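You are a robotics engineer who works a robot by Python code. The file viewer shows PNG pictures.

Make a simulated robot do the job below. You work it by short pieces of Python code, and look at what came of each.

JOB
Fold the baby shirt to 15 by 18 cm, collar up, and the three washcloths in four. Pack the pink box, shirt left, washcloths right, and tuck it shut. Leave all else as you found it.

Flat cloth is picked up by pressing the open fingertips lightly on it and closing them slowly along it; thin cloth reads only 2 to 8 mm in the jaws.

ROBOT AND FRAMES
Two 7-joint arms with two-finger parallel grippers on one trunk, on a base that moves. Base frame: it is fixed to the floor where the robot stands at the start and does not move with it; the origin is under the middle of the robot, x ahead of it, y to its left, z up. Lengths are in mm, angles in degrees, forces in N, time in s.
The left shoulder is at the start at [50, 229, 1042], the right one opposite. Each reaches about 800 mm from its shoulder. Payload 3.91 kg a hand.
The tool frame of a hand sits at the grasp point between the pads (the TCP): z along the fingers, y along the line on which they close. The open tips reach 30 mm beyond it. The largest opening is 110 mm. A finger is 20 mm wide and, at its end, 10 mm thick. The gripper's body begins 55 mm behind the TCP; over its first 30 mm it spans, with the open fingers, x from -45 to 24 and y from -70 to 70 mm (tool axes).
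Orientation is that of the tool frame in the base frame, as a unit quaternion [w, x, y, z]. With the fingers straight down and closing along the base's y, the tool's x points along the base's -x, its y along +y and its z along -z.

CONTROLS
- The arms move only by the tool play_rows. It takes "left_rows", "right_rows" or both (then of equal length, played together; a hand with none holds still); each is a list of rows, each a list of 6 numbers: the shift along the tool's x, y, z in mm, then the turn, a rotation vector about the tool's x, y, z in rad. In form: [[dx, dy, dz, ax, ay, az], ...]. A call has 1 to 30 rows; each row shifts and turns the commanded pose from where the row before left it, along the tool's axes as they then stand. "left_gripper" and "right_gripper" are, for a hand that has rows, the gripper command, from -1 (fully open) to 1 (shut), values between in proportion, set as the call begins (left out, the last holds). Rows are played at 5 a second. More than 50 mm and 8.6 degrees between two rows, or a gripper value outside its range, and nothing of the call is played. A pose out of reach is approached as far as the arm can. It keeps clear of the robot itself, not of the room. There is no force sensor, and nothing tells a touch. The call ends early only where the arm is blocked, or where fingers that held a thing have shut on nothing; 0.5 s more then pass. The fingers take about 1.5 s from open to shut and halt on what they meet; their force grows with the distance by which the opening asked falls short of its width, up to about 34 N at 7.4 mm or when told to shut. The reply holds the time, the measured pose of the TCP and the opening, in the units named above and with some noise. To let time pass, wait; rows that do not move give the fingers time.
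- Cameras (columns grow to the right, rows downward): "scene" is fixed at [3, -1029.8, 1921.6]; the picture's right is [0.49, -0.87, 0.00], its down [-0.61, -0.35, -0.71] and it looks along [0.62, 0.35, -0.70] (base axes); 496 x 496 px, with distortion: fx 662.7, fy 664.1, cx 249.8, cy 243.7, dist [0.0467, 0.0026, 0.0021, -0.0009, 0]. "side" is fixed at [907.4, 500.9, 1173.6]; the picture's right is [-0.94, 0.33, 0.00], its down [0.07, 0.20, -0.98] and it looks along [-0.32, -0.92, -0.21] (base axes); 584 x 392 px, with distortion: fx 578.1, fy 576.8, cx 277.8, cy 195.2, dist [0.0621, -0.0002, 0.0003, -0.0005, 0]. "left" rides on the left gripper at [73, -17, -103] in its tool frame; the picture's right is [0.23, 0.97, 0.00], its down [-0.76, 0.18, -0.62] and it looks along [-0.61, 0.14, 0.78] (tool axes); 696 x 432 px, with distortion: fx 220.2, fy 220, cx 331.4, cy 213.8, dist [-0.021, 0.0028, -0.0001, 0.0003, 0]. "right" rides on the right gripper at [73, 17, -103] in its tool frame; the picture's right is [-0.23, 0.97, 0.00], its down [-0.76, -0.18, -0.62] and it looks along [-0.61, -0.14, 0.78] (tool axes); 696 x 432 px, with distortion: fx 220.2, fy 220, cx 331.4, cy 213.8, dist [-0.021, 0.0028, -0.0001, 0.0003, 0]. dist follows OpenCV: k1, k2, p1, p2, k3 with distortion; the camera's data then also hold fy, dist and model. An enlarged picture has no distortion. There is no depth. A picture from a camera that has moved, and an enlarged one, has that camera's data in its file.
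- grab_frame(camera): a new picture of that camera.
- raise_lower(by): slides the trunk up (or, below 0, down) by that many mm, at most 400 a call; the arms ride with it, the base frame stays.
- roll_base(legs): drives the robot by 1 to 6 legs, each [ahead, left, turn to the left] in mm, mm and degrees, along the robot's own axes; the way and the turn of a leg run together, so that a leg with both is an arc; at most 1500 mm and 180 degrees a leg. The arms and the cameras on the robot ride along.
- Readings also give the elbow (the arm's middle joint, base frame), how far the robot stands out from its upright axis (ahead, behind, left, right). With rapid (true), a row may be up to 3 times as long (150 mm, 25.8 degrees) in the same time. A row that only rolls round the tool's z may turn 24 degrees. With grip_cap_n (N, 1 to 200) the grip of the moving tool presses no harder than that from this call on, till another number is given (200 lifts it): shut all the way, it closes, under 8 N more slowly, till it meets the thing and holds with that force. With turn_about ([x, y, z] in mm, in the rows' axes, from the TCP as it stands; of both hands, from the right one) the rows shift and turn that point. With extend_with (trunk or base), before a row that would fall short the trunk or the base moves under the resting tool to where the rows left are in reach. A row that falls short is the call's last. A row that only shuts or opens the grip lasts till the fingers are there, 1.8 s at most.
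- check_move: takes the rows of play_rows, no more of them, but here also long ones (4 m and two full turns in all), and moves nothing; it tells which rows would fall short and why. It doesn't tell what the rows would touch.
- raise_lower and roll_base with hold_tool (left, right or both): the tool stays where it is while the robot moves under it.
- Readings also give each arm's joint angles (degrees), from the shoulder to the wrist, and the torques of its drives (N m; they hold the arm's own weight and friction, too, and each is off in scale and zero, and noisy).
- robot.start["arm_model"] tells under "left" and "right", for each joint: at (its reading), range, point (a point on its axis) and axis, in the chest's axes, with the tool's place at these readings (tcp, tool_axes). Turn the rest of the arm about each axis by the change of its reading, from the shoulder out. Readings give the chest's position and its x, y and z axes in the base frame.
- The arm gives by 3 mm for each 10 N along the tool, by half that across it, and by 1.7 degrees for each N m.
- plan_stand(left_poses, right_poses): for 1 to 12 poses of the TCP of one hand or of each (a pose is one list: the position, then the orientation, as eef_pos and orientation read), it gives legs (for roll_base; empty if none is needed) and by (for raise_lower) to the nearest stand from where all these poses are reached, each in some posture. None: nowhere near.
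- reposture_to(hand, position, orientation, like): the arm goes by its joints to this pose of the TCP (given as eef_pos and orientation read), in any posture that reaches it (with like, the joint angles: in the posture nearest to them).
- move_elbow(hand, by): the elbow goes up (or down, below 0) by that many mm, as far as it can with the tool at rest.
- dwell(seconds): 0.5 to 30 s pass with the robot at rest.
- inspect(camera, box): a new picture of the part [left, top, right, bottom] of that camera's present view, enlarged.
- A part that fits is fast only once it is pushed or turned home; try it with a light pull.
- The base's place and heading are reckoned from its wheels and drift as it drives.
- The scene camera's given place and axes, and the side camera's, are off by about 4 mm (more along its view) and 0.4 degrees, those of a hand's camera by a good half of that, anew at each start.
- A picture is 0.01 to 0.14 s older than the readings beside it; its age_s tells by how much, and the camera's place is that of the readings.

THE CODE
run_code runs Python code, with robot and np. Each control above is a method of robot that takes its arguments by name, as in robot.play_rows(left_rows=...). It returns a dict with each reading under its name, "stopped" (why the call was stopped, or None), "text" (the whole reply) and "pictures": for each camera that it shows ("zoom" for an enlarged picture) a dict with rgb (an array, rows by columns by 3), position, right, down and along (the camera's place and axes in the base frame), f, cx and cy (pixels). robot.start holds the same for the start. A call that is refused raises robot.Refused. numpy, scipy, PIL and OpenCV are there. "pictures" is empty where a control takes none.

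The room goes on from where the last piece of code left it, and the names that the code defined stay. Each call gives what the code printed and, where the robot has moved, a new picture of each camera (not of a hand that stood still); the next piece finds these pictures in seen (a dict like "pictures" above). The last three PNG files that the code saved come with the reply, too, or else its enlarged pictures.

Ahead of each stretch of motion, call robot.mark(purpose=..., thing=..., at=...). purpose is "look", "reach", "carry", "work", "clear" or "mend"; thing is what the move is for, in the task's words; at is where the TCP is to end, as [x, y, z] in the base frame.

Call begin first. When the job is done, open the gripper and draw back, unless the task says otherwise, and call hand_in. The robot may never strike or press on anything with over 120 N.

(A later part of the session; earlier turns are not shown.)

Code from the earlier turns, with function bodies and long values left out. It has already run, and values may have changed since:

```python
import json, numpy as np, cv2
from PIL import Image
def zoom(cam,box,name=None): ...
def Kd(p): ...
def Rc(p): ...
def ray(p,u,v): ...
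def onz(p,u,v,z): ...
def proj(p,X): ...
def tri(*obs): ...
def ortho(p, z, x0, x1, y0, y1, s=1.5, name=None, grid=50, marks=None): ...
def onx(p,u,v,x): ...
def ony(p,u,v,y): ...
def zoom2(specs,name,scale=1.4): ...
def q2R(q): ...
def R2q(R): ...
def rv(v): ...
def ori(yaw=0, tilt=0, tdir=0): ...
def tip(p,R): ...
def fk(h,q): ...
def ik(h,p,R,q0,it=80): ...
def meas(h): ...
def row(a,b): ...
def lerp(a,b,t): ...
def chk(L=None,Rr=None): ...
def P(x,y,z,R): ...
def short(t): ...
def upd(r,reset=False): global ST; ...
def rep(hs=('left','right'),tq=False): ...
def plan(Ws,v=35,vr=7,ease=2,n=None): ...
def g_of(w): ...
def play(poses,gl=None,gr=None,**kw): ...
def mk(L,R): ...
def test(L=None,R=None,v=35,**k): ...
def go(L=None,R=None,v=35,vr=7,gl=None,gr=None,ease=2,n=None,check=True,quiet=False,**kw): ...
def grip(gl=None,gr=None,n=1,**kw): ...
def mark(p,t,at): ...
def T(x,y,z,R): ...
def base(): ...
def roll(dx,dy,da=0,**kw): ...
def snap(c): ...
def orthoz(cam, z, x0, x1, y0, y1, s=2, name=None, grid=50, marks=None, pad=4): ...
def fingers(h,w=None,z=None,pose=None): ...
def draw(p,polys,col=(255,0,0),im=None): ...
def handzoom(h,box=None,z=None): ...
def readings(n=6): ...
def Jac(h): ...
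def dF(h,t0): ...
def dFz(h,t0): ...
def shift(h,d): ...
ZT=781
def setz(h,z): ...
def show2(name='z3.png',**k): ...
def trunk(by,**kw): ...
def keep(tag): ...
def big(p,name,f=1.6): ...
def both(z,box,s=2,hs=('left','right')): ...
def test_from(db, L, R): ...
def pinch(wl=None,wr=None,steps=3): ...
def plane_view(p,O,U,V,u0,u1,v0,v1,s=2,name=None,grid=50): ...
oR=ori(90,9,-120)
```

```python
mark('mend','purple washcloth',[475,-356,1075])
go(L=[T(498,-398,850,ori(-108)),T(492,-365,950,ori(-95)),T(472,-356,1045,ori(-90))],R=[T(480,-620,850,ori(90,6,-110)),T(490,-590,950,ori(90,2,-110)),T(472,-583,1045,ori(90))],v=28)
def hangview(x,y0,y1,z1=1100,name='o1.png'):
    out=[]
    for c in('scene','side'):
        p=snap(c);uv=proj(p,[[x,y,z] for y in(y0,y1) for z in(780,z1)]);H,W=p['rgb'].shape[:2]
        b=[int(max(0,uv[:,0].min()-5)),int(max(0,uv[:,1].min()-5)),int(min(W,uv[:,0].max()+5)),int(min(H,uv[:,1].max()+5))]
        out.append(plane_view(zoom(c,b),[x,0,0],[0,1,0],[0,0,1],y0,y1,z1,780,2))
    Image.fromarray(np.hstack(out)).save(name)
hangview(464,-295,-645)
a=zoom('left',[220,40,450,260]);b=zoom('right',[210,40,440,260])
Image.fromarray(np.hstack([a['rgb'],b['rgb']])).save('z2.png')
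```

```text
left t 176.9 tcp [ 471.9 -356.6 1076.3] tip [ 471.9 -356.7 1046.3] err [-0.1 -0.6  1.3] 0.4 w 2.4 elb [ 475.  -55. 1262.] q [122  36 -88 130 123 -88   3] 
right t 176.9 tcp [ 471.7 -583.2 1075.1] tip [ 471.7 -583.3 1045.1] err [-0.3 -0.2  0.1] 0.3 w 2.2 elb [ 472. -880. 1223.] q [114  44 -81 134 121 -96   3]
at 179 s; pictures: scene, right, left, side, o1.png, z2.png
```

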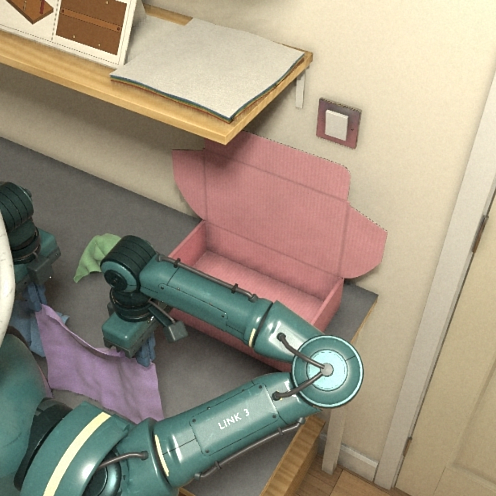

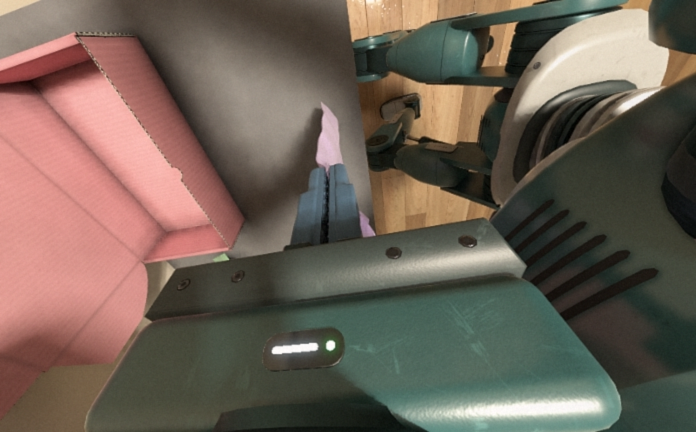

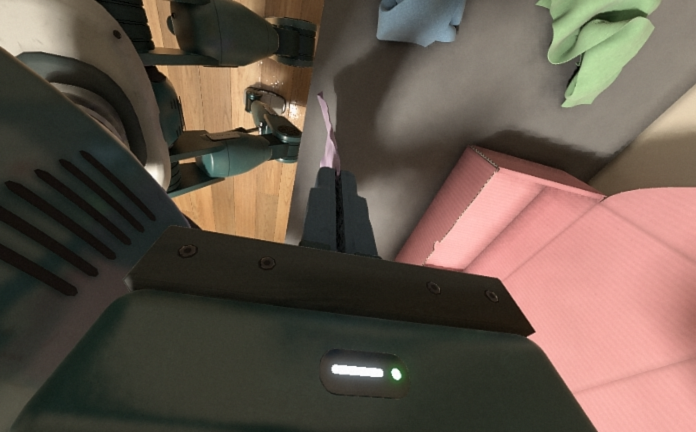

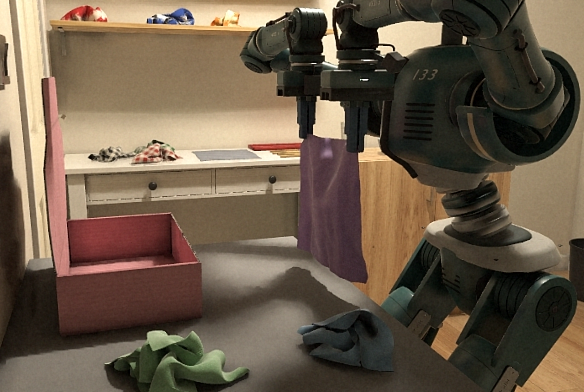

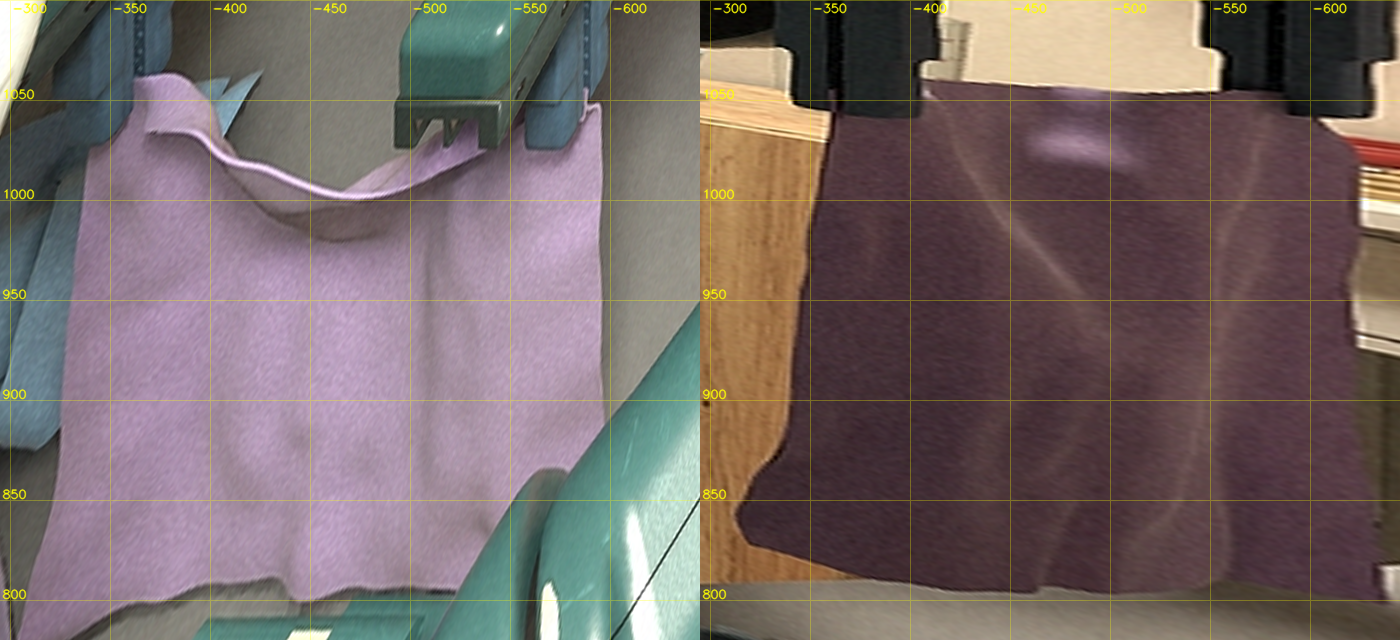

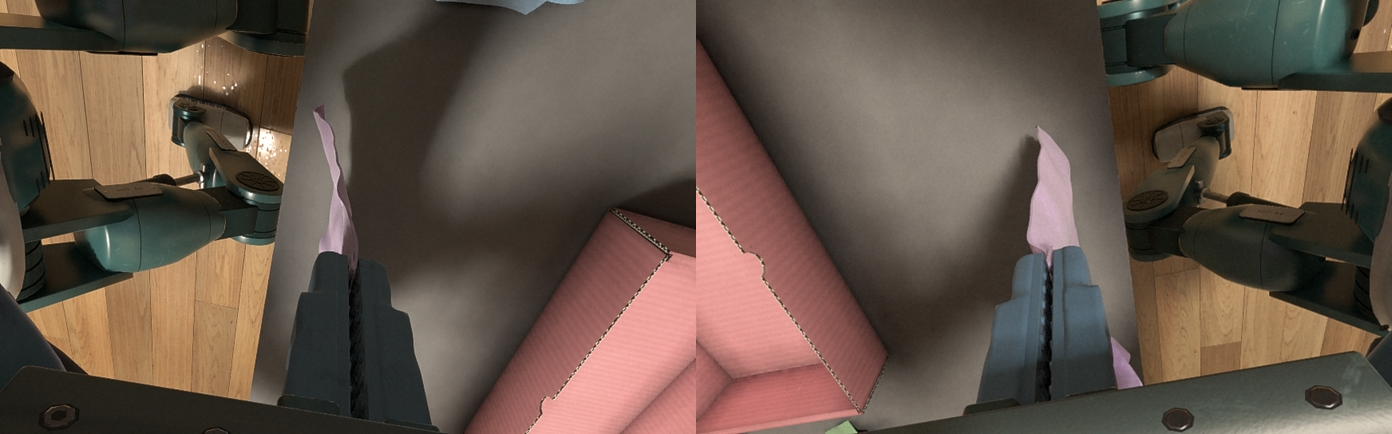

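```python
mark('work','purple washcloth',[495,-356,820])
xs=[(472,1016),(502,1002),(565,948),(620,895),(668,855),(650,885),(595,893)]
go(L=[T(x,-354,z,ori(-90)) for x,z in xs],R=[T(x,-585,z,ori(90)) for x,z in xs],v=22)
both(ZT+3,(420,660,-640,-300),2.5)
```

```text
left t 183.3 tcp [ 595.  -354.6  923.3] tip [ 595.  -354.6  893.3] err [ 0.  -0.6  0.3] 0.1 w 2.4 elb [ 519.  -70. 1174.] q [ 102   32 -105  114   96  -78  -11] 
right t 183.3 tcp [ 594.6 -585.3  923.2] tip [ 594.7 -585.3  893.2] err [-0.4 -0.3  0.2] 0.3 w 2.2 elb [ 502. -870. 1141.] q [ 95  42 -97 118  91 -85 -14]
at 183 s; pictures: scene, right, left, side, o1.png, o2.png
```

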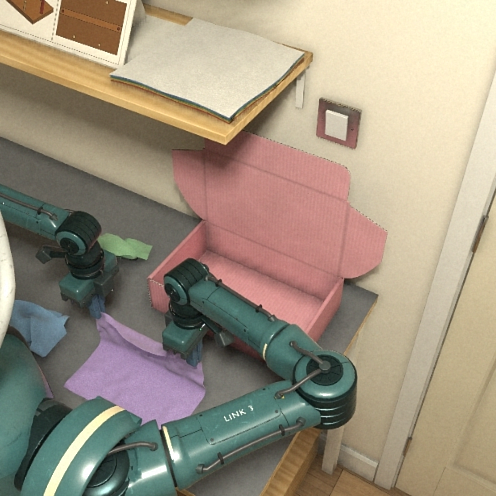

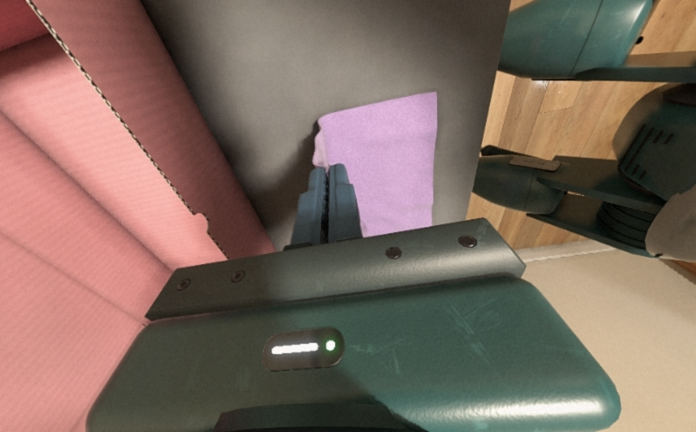

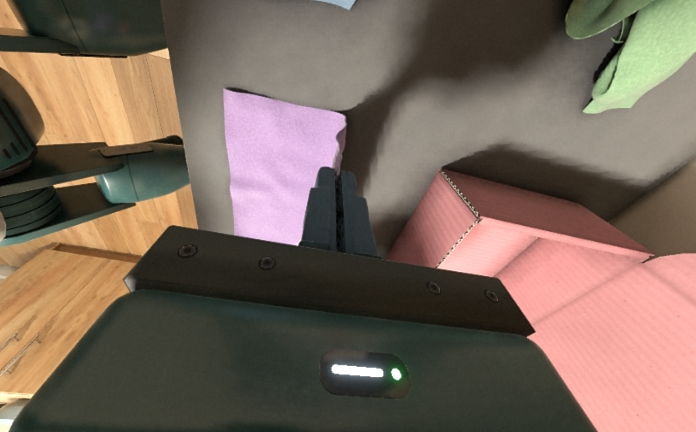

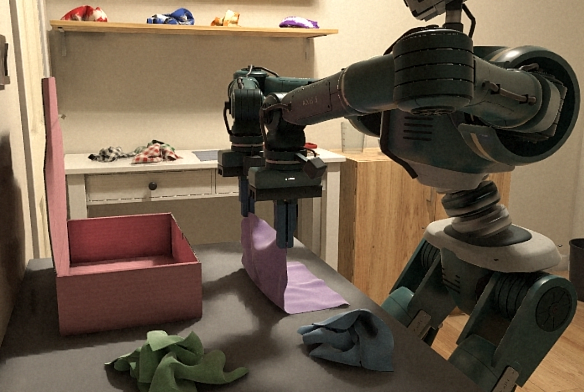

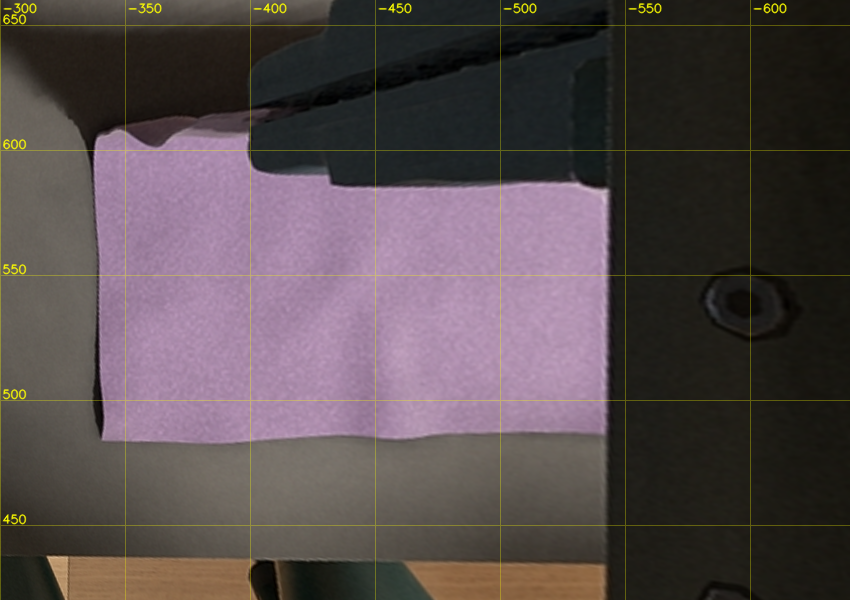

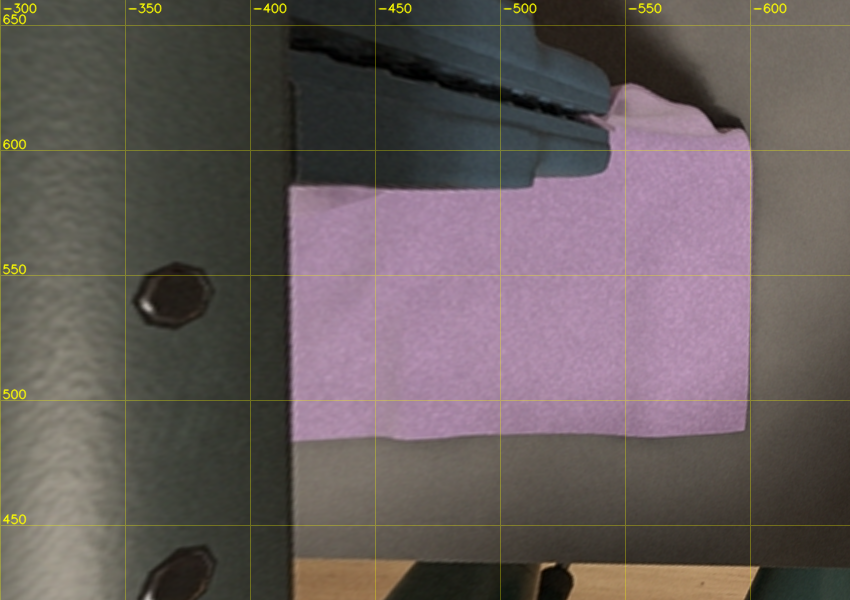

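```python
xs=[(548,872,0),(513,830,2),(498,788,6)]
go(L=[T(x,-353,z,ori(-90)) for x,z,d in xs],R=[T(x+d,-584,z,ori(90)) for x,z,d in xs],v=16)
mark('reach','purple washcloth',[497,-352,830])
go(L=[T(497,-353,786,ori(-90))],R=[T(504,-584,786,ori(90))],gl=22,gr=22,n=4,quiet=True)
Lw=[T(496,-353,825,ori(-90)),T(500,-345,870,ori(-30)),T(500,-350,860,ori(45))]
Rw=[T(504,-584,825,ori(90)),T(575,-520,890,ori(135,10,180)),T(606,-400,870,ori(179,22,180))]
print(test(Lw,Rw))
```

```text
left t 186.2 tcp [ 497.9 -353.6  818.5] tip [ 497.9 -353.7  788.5] err [-0.1 -0.6  0.5] 0.2 w 2.4 elb [ 526.  -75. 1118.] q [  91   31 -116  129   74  -70   10] 
right t 186.2 tcp [ 503.2 -583.9  817.9] tip [ 503.3 -584.   787.9] err [-0.8  0.1 -0.1] 0.4 w 2.2 elb [ 496. -874. 1086.] q [  83   43 -108  131   70  -77    2] 
every row is in reach
at 188 s; pictures: scene, right, left, side
```

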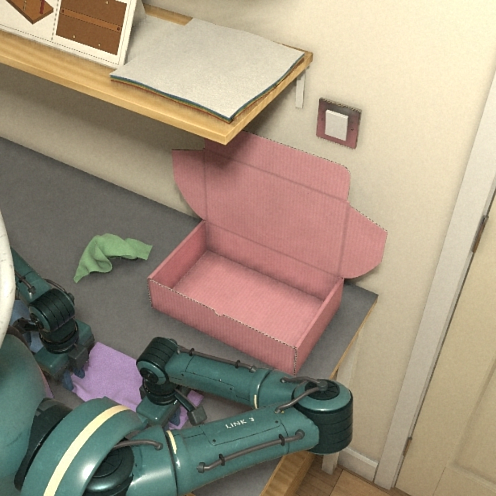

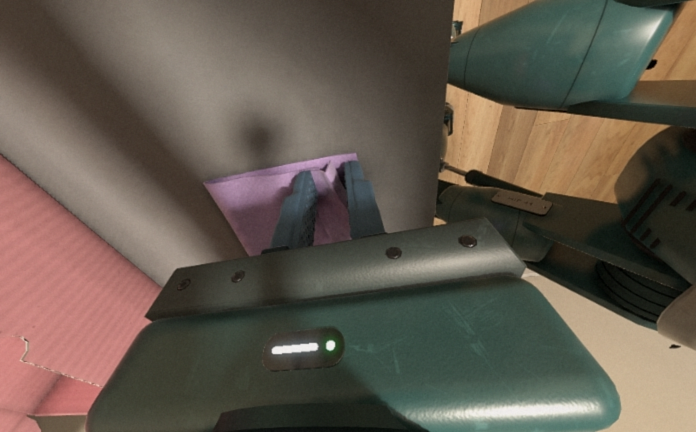

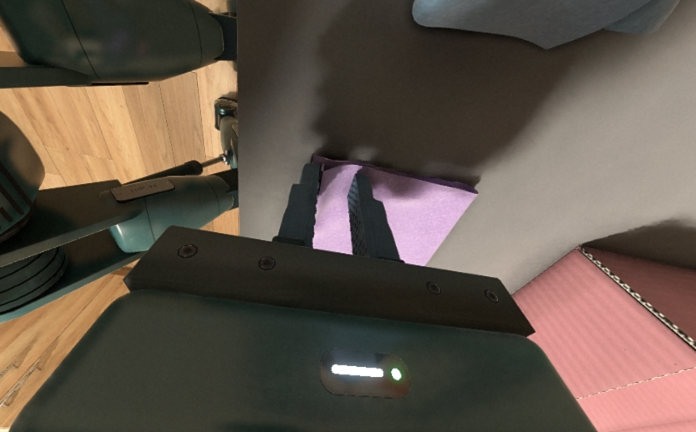

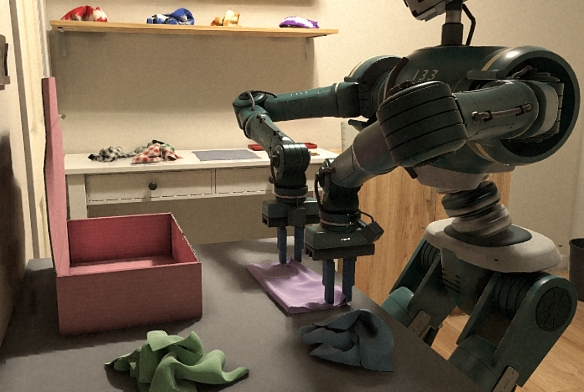

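```python
Lw=[T(496,-353,825,ori(-90)),T(498,-350,850,ori(-25)),T(498,-354,835,ori(30)),T(498,-354,822,ori(45))]
Rw=[T(504,-584,825,ori(90)),T(570,-520,880,ori(135,10,180)),T(600,-400,865,ori(170,22,180)),T(598,-356,822,ori(179,22,180))]
fold=[(-354,780,45),(-365,815,35),(-400,860,20),(-455,880,0),(-520,860,-20),(-560,820,-35),(-572,792,-45)]
print(test(Lw+[T(498,y,z,ori(a)) for y,z,a in fold],Rw+[T(598,y,z,ori(179,22,180)) for y,z,a in fold]))
go(Lw,Rw,v=[16,36,36,24],vr=8,gl=44,gr=36)
show2(z=ZT+3)
both(ZT+4,(450,650,-620,-300),3)
```

```text
every row is in reach
left t 192.6 tcp [ 498.1 -353.9  852.3] tip [ 498.1 -354.   822.3] err [0.1 0.1 0.3] 0.3 w 44.4 elb [ 520.  -64. 1118.] q [  91   34 -108  131   78  -76  143] 
right t 192.6 tcp [ 608.7 -355.9  849.7] tip [ 597.5 -356.1  821.9] err [-0.5  0.1 -0.1] 0.4 w 36.2 elb [ 558. -627. 1066.] q [  80   -6  -94   63  103  -91 -110]
at 193 s; pictures: scene, right, left, side, z3.png, o1.png, o2.png
```

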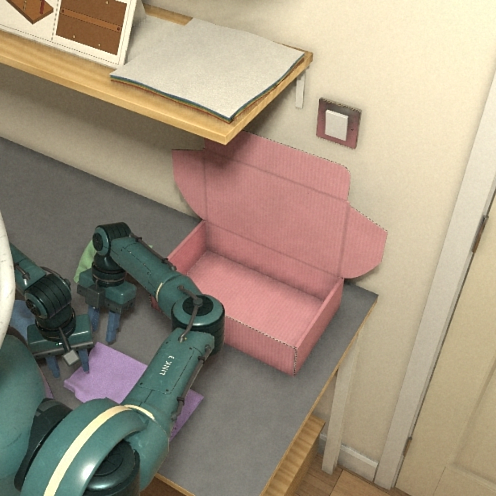

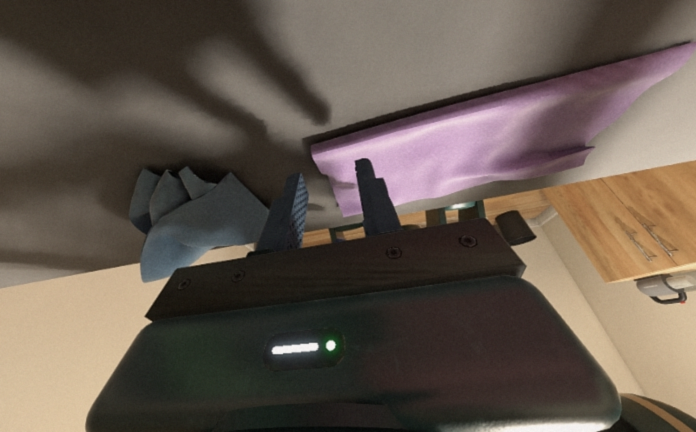

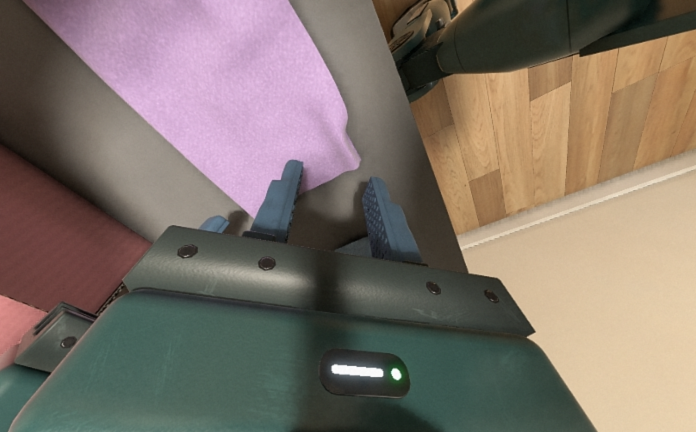

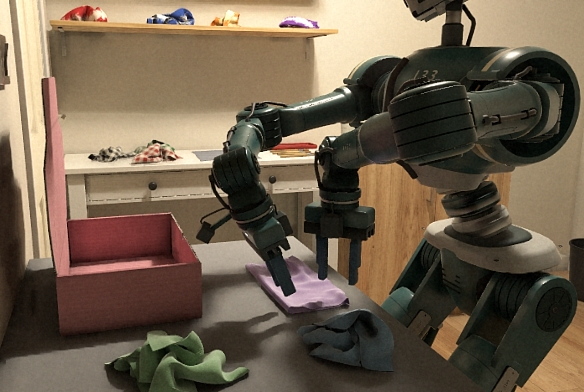

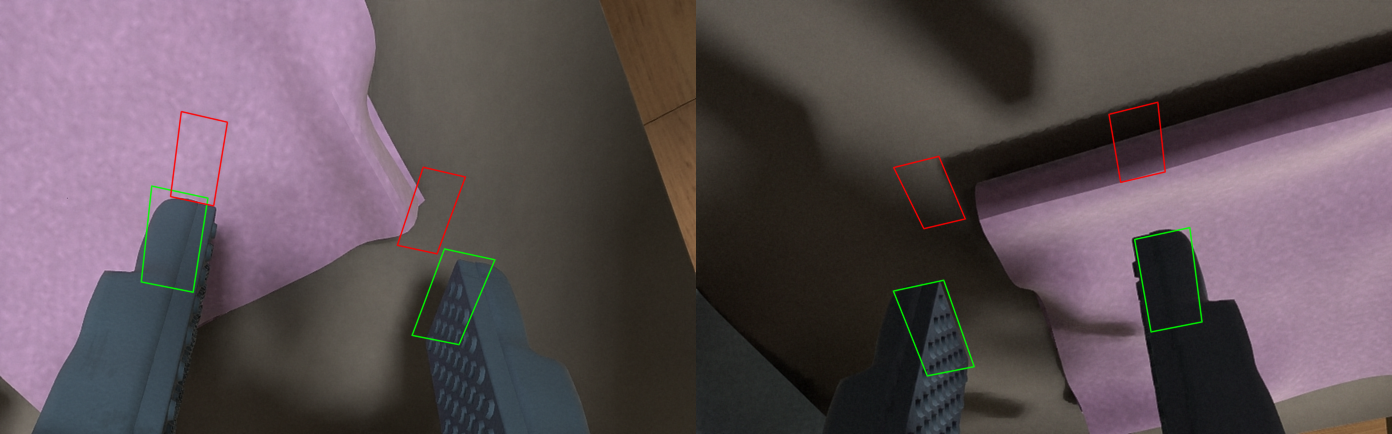

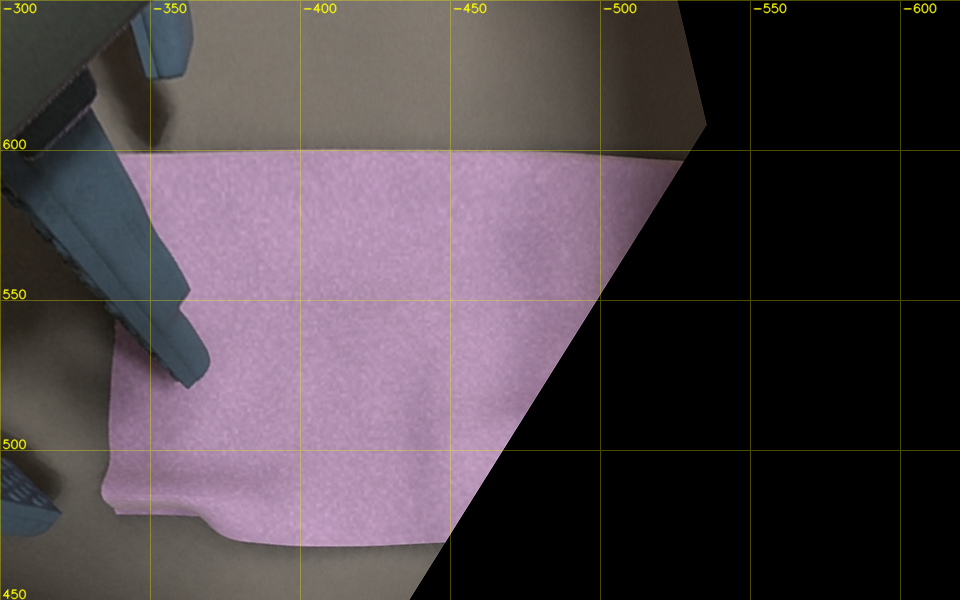

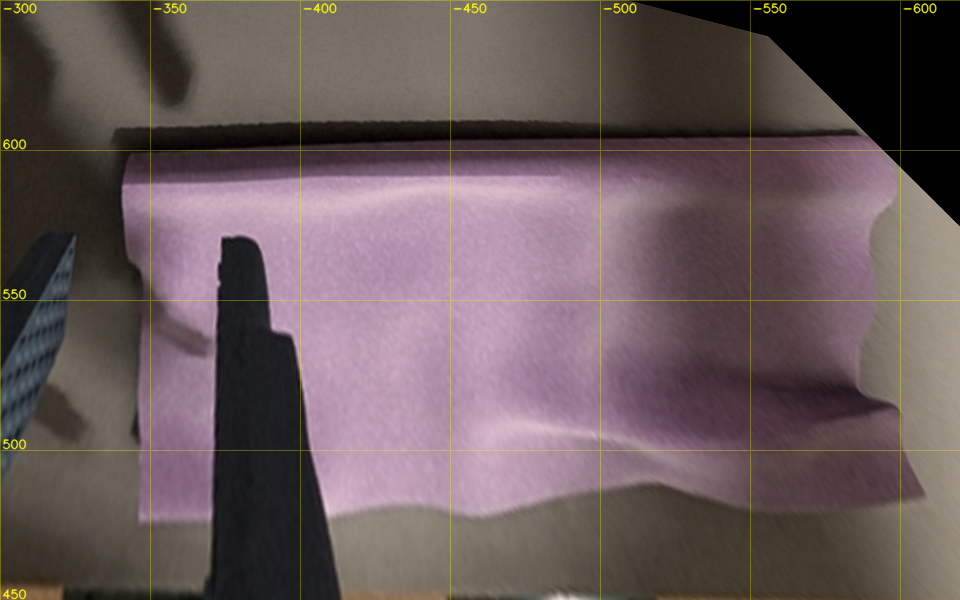

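```python
big(zoom('side',[280,272,365,325]),'z1.png',1.8)
big(zoom('left',[315,115,385,185]),'z2.png',1.3)
```

```text
at 193 s; pictures: z1.png, z2.png
```

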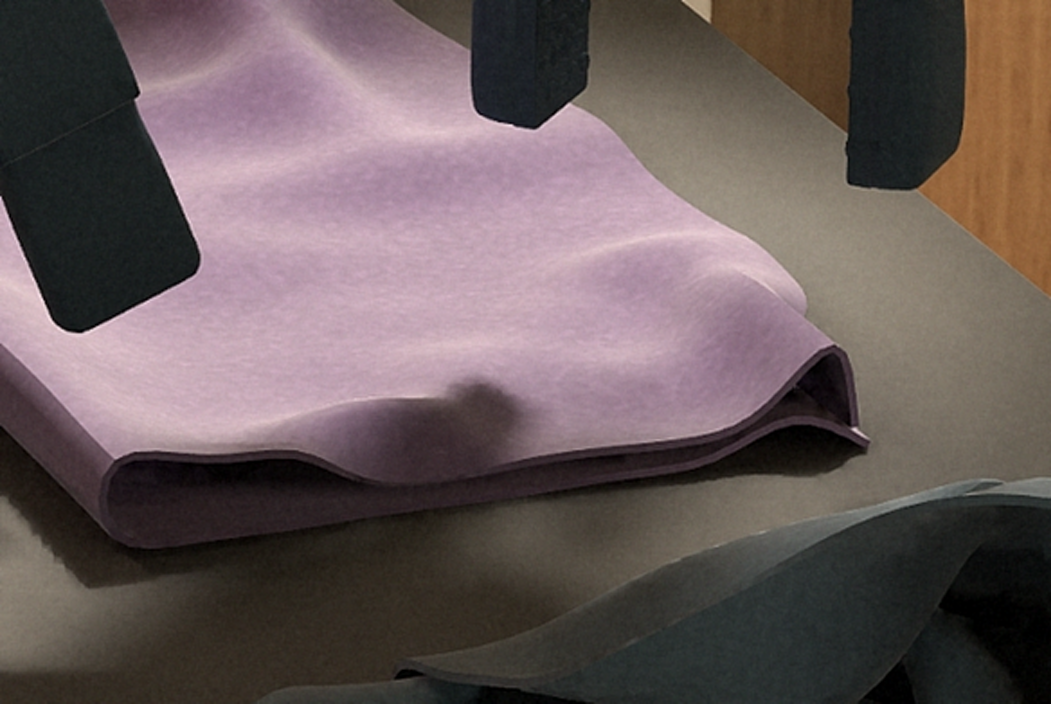

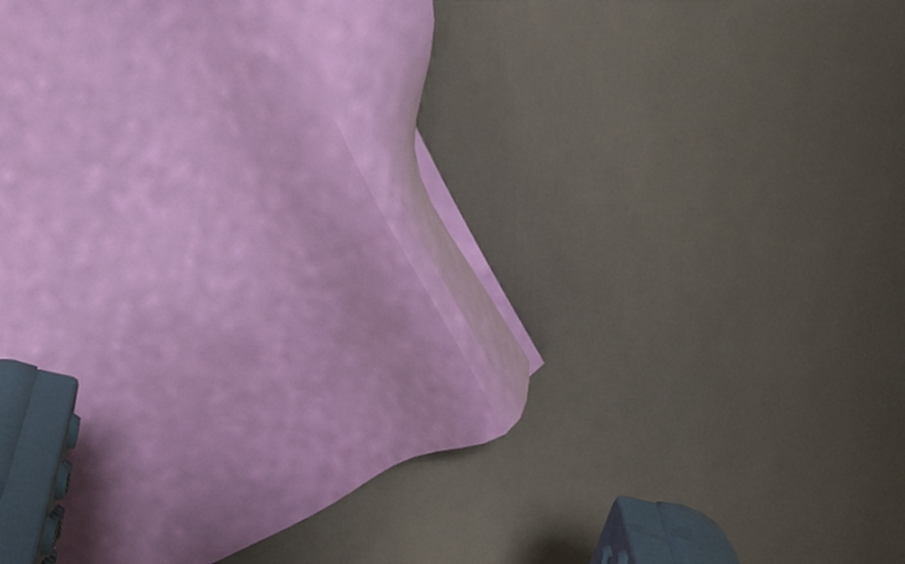

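```python
oF=ori(179,22,180)
go(L=[T(490.5,-350.5,808,ori(45)),T(490.5,-350.5,779,ori(45))],R=[T(589,-354,810,oF),T(589,-354,782,oF)],v=[12,9])
for wl,wr in((37,30),(30,25),(23,20),(16,15),(0,0)): grip(wl,wr)
rep();show2()
mark('work','purple washcloth',[490,-572,822])
go(L=[T(491,-355,802,ori(40))],R=[T(589,-358,805,oF)],v=8)
big(zoom('side',[255,262,365,325]),'z1.png',1.8)
```

```text
left t 194.1 tcp [ 490.5 -350.7  811.6] tip [ 490.6 -350.7  781.6] err [ 0.  -0.2  2.6] 0.4 w 44.2 elb [ 519.  -65. 1092.] q [  85   33 -113  130   70  -74  144] 
right t 194.1 tcp [ 600.3 -354.   812. ] tip [ 589.1 -354.2  784.2] err [0.1 0.  2.2] 0.5 w 36.3 elb [ 553. -622. 1049.] q [  76   -6  -97   61  101  -87 -111] 
left t 202.6 tcp [ 491.8 -351.5  811.6] tip [ 492.  -351.5  781.6] err [ 1.3 -1.   2.6] 0.4 w 3.9 elb [ 520.  -66. 1092.] q [  85   33 -112  130   70  -74  145] 
right t 202.6 tcp [ 600.4 -355.1  811.9] tip [ 589.3 -355.3  784. ] err [ 0.2 -1.1  2.1] 0.6 w 8.4 elb [ 553. -623. 1048.] q [  76   -6  -97   62  101  -88 -111] 
left t 203.9 tcp [ 491.3 -355.2  832.9] tip [ 491.2 -355.4  802.9] err [ 0.3 -0.2  0.9] 0.4 w 3.7 elb [ 521.  -66. 1104.] q [  88   33 -110  131   74  -75  140] 
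right t 203.9 tcp [ 600.7 -358.2  832.6] tip [ 589.5 -358.3  804.8] err [ 0.5 -0.2 -0.2] 0.3 w 8.2 elb [ 556. -631. 1058.] q [  78   -5  -95   64  102  -89 -110]
at 204 s; pictures: scene, right, left, side, z3.png, z1.png
```

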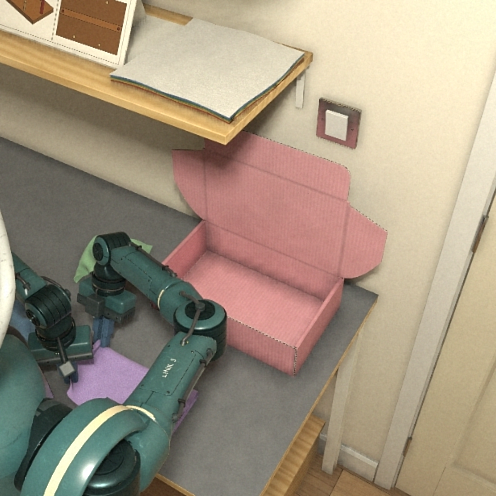

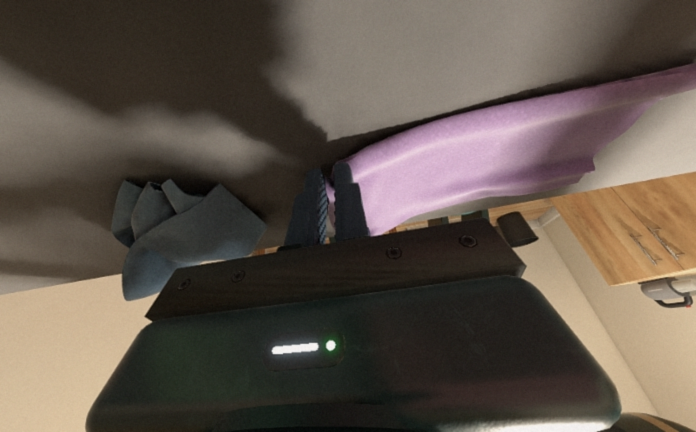

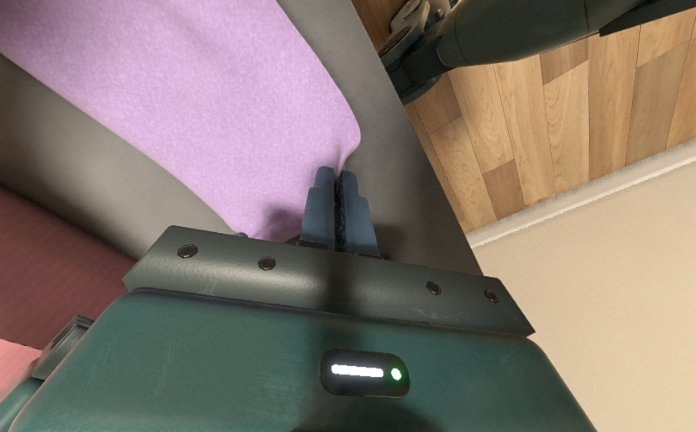

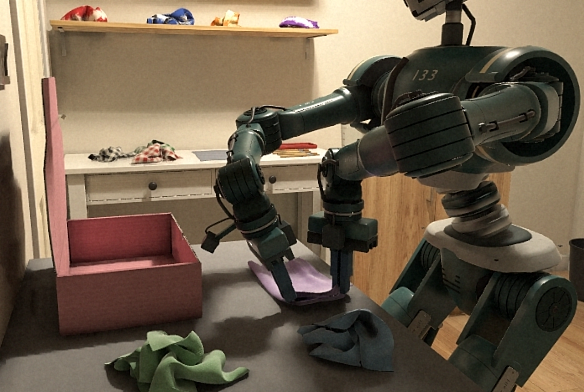

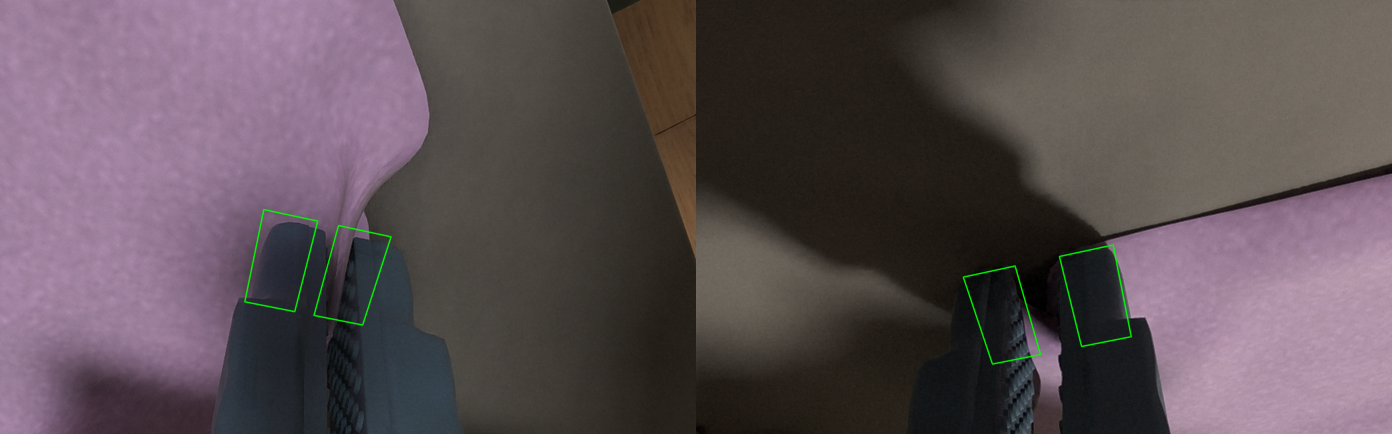

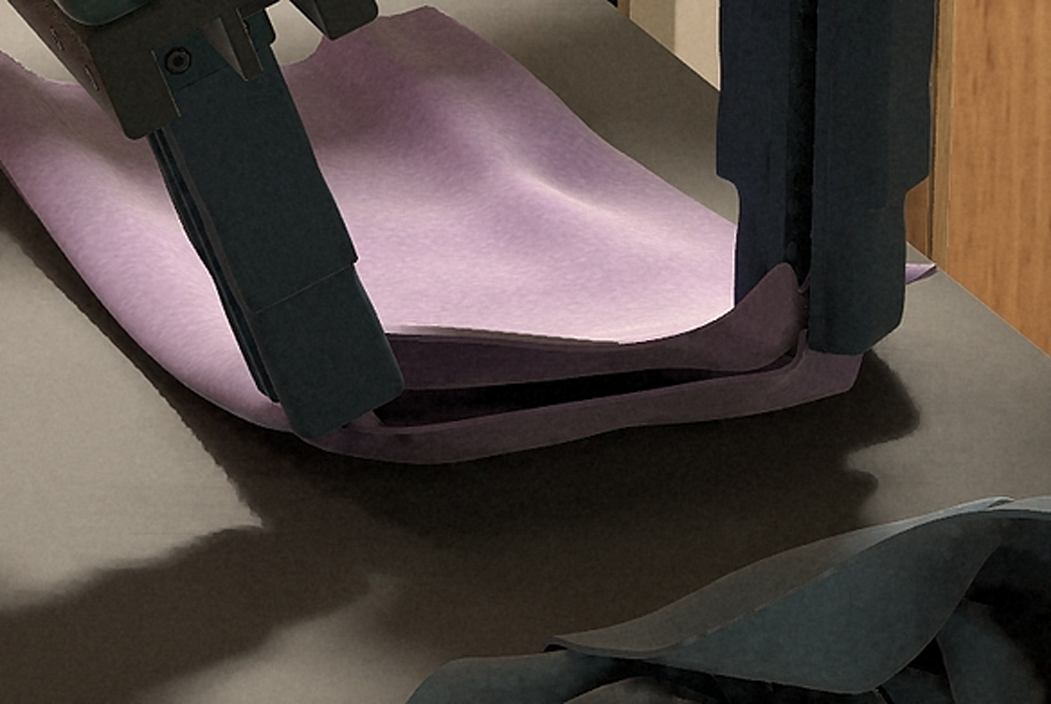

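```python
fold=[(-375,835,30),(-415,868,15),(-465,878,0)]
go(L=[T(493,y,z,ori(a)) for y,z,a in fold],R=[T(590,y,z,oF) for y,z,a in fold],v=15)
both(ZT+4,(450,650,-640,-380),3)
big(zoom('side',[235,225,365,325]),'z1.png',1.5)
```

```text
left t 206.8 tcp [ 493.  -465.7  908.2] tip [ 492.9 -465.7  878.2] err [ 0.  -0.7  0.2] 0.2 w 3.7 elb [ 559. -176. 1146.] q [ 96  12 -99 119  91 -81 106] 
right t 206.8 tcp [ 600.5 -464.7  905.8] tip [ 589.2 -464.8  878. ] err [-0.7  0.3 -0. ] 0.3 w 8.2 elb [ 560. -743. 1099.] q [  86   16  -92   87  108  -94 -107]
at 207 s; pictures: scene, right, left, side, o1.png, o2.png, z1.png
```

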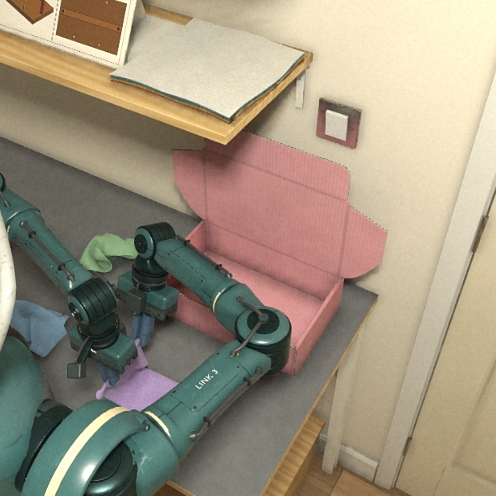

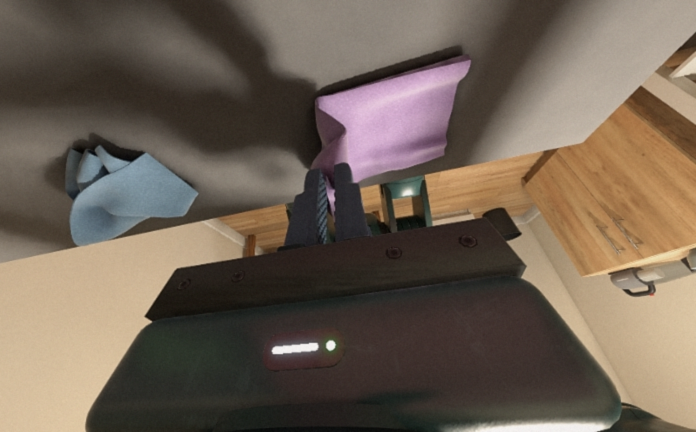

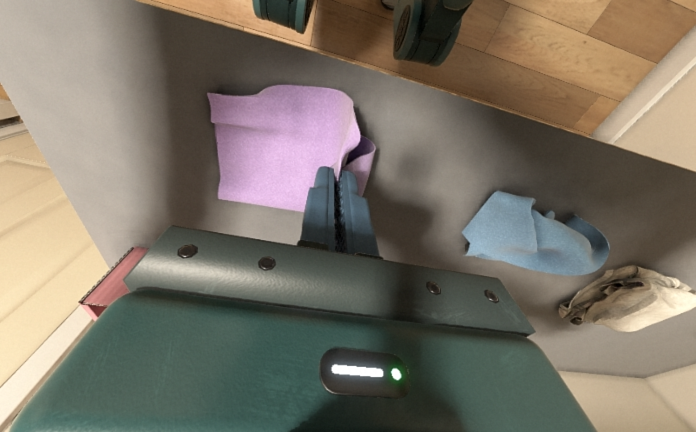

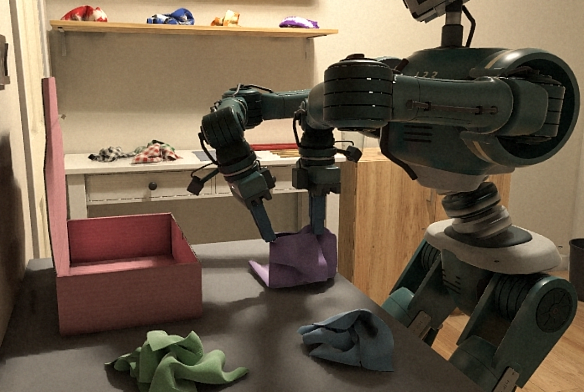

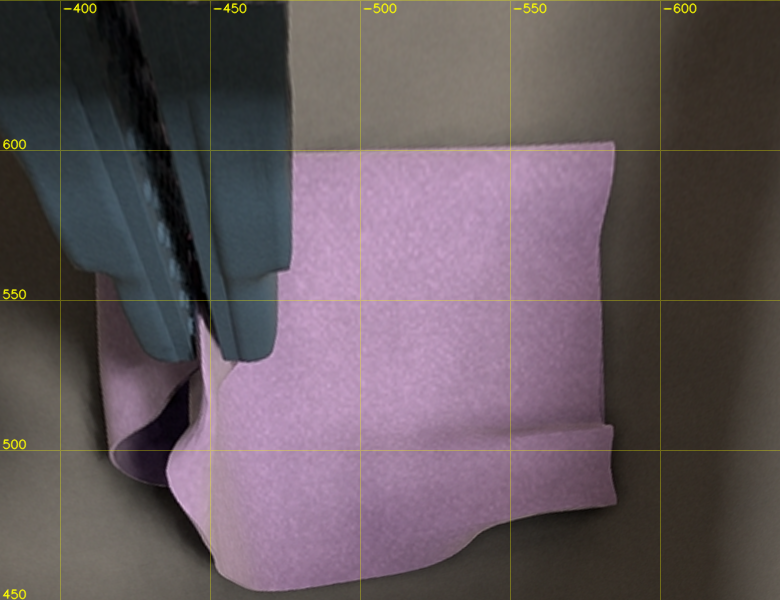

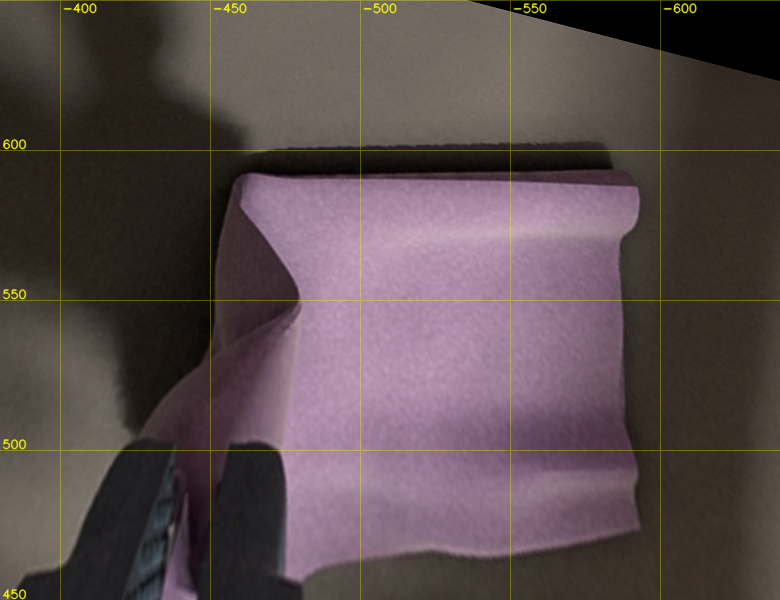

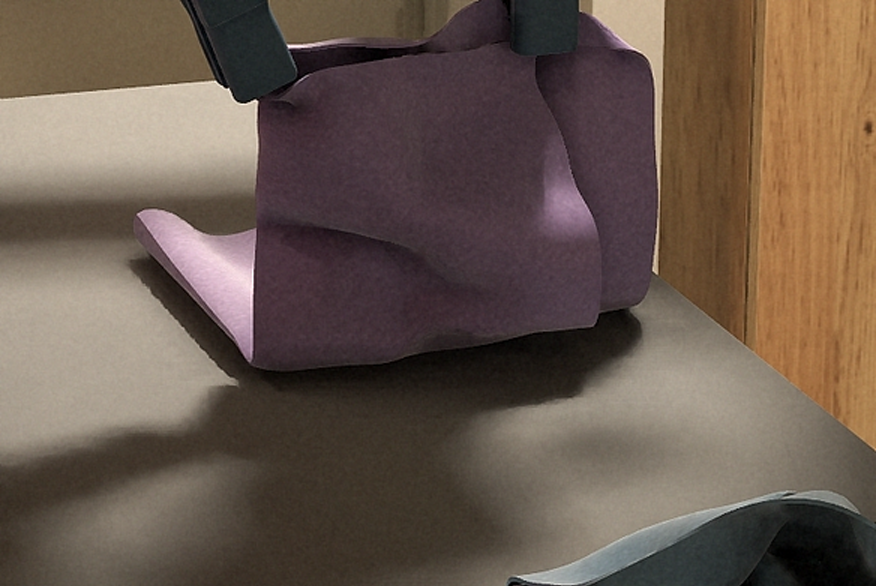

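```python
fold=[(-518,858,-18),(-553,823,-33),(-567,793,-42)]
go(L=[T(493,y,z,ori(a)) for y,z,a in fold],R=[T(589,y,z+2,oF) for y,z,a in fold],v=15)
big(zoom('side',[225,225,355,315]),'z1.png',1.3)
mark('clear','purple washcloth',[520,-430,960])
go(L=[T(493,-568,792,ori(-42))],R=[T(589,-568,794,oF)],gl=22,gr=22,n=4,quiet=True)
go(L=[T(490,-574,825,ori(-42)),T(505,-520,900,ori(-25)),T(530,-450,925,ori(0))],R=[T(600,-574,825,oF),T(620,-620,900,ori(150,14,180)),T(600,-680,935,ori(100))],v=[14,36,36],gl=30,gr=30)
keep('purple four')
orthoz('left',ZT+12,440,640,-630,-410,3.5,'o1.png');big(zoom('side',[240,235,345,305]),'z2.png',1.5)
```

```text
left t 209.5 tcp [ 493.6 -567.4  823.4] tip [ 493.7 -567.4  793.4] err [ 0.6 -0.4  0.4] 0.5 w 3.9 elb [ 556. -285. 1095.] q [  86   -9 -107   97   84  -75   64] 
right t 209.5 tcp [ 599.5 -567.9  821.9] tip [ 588.3 -567.9  794.1] err [-0.7 -0.9 -0.9] 0.2 w 8.2 elb [ 526. -823. 1064.] q [  78   32  -97   94   99  -88 -117] 
left t 219.7 tcp [ 530.1 -449.8  955.3] tip [ 530.  -449.9  925.3] err [0.1 0.2 0.3] 0.3 w 29.8 elb [ 551. -150. 1169.] q [ 99  16 -94 115  98 -85  98] 
right t 219.7 tcp [ 599.6 -680.3  965.2] tip [ 599.7 -680.3  935.2] err [-0.4 -0.3  0.2] 0.2 w 30.2 elb [ 435. -933. 1146.] q [ 98  59 -93 119  96 -91 -39]
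at 220 s; pictures: scene, right, left, side, z1.png, o1.png, z2.png
```

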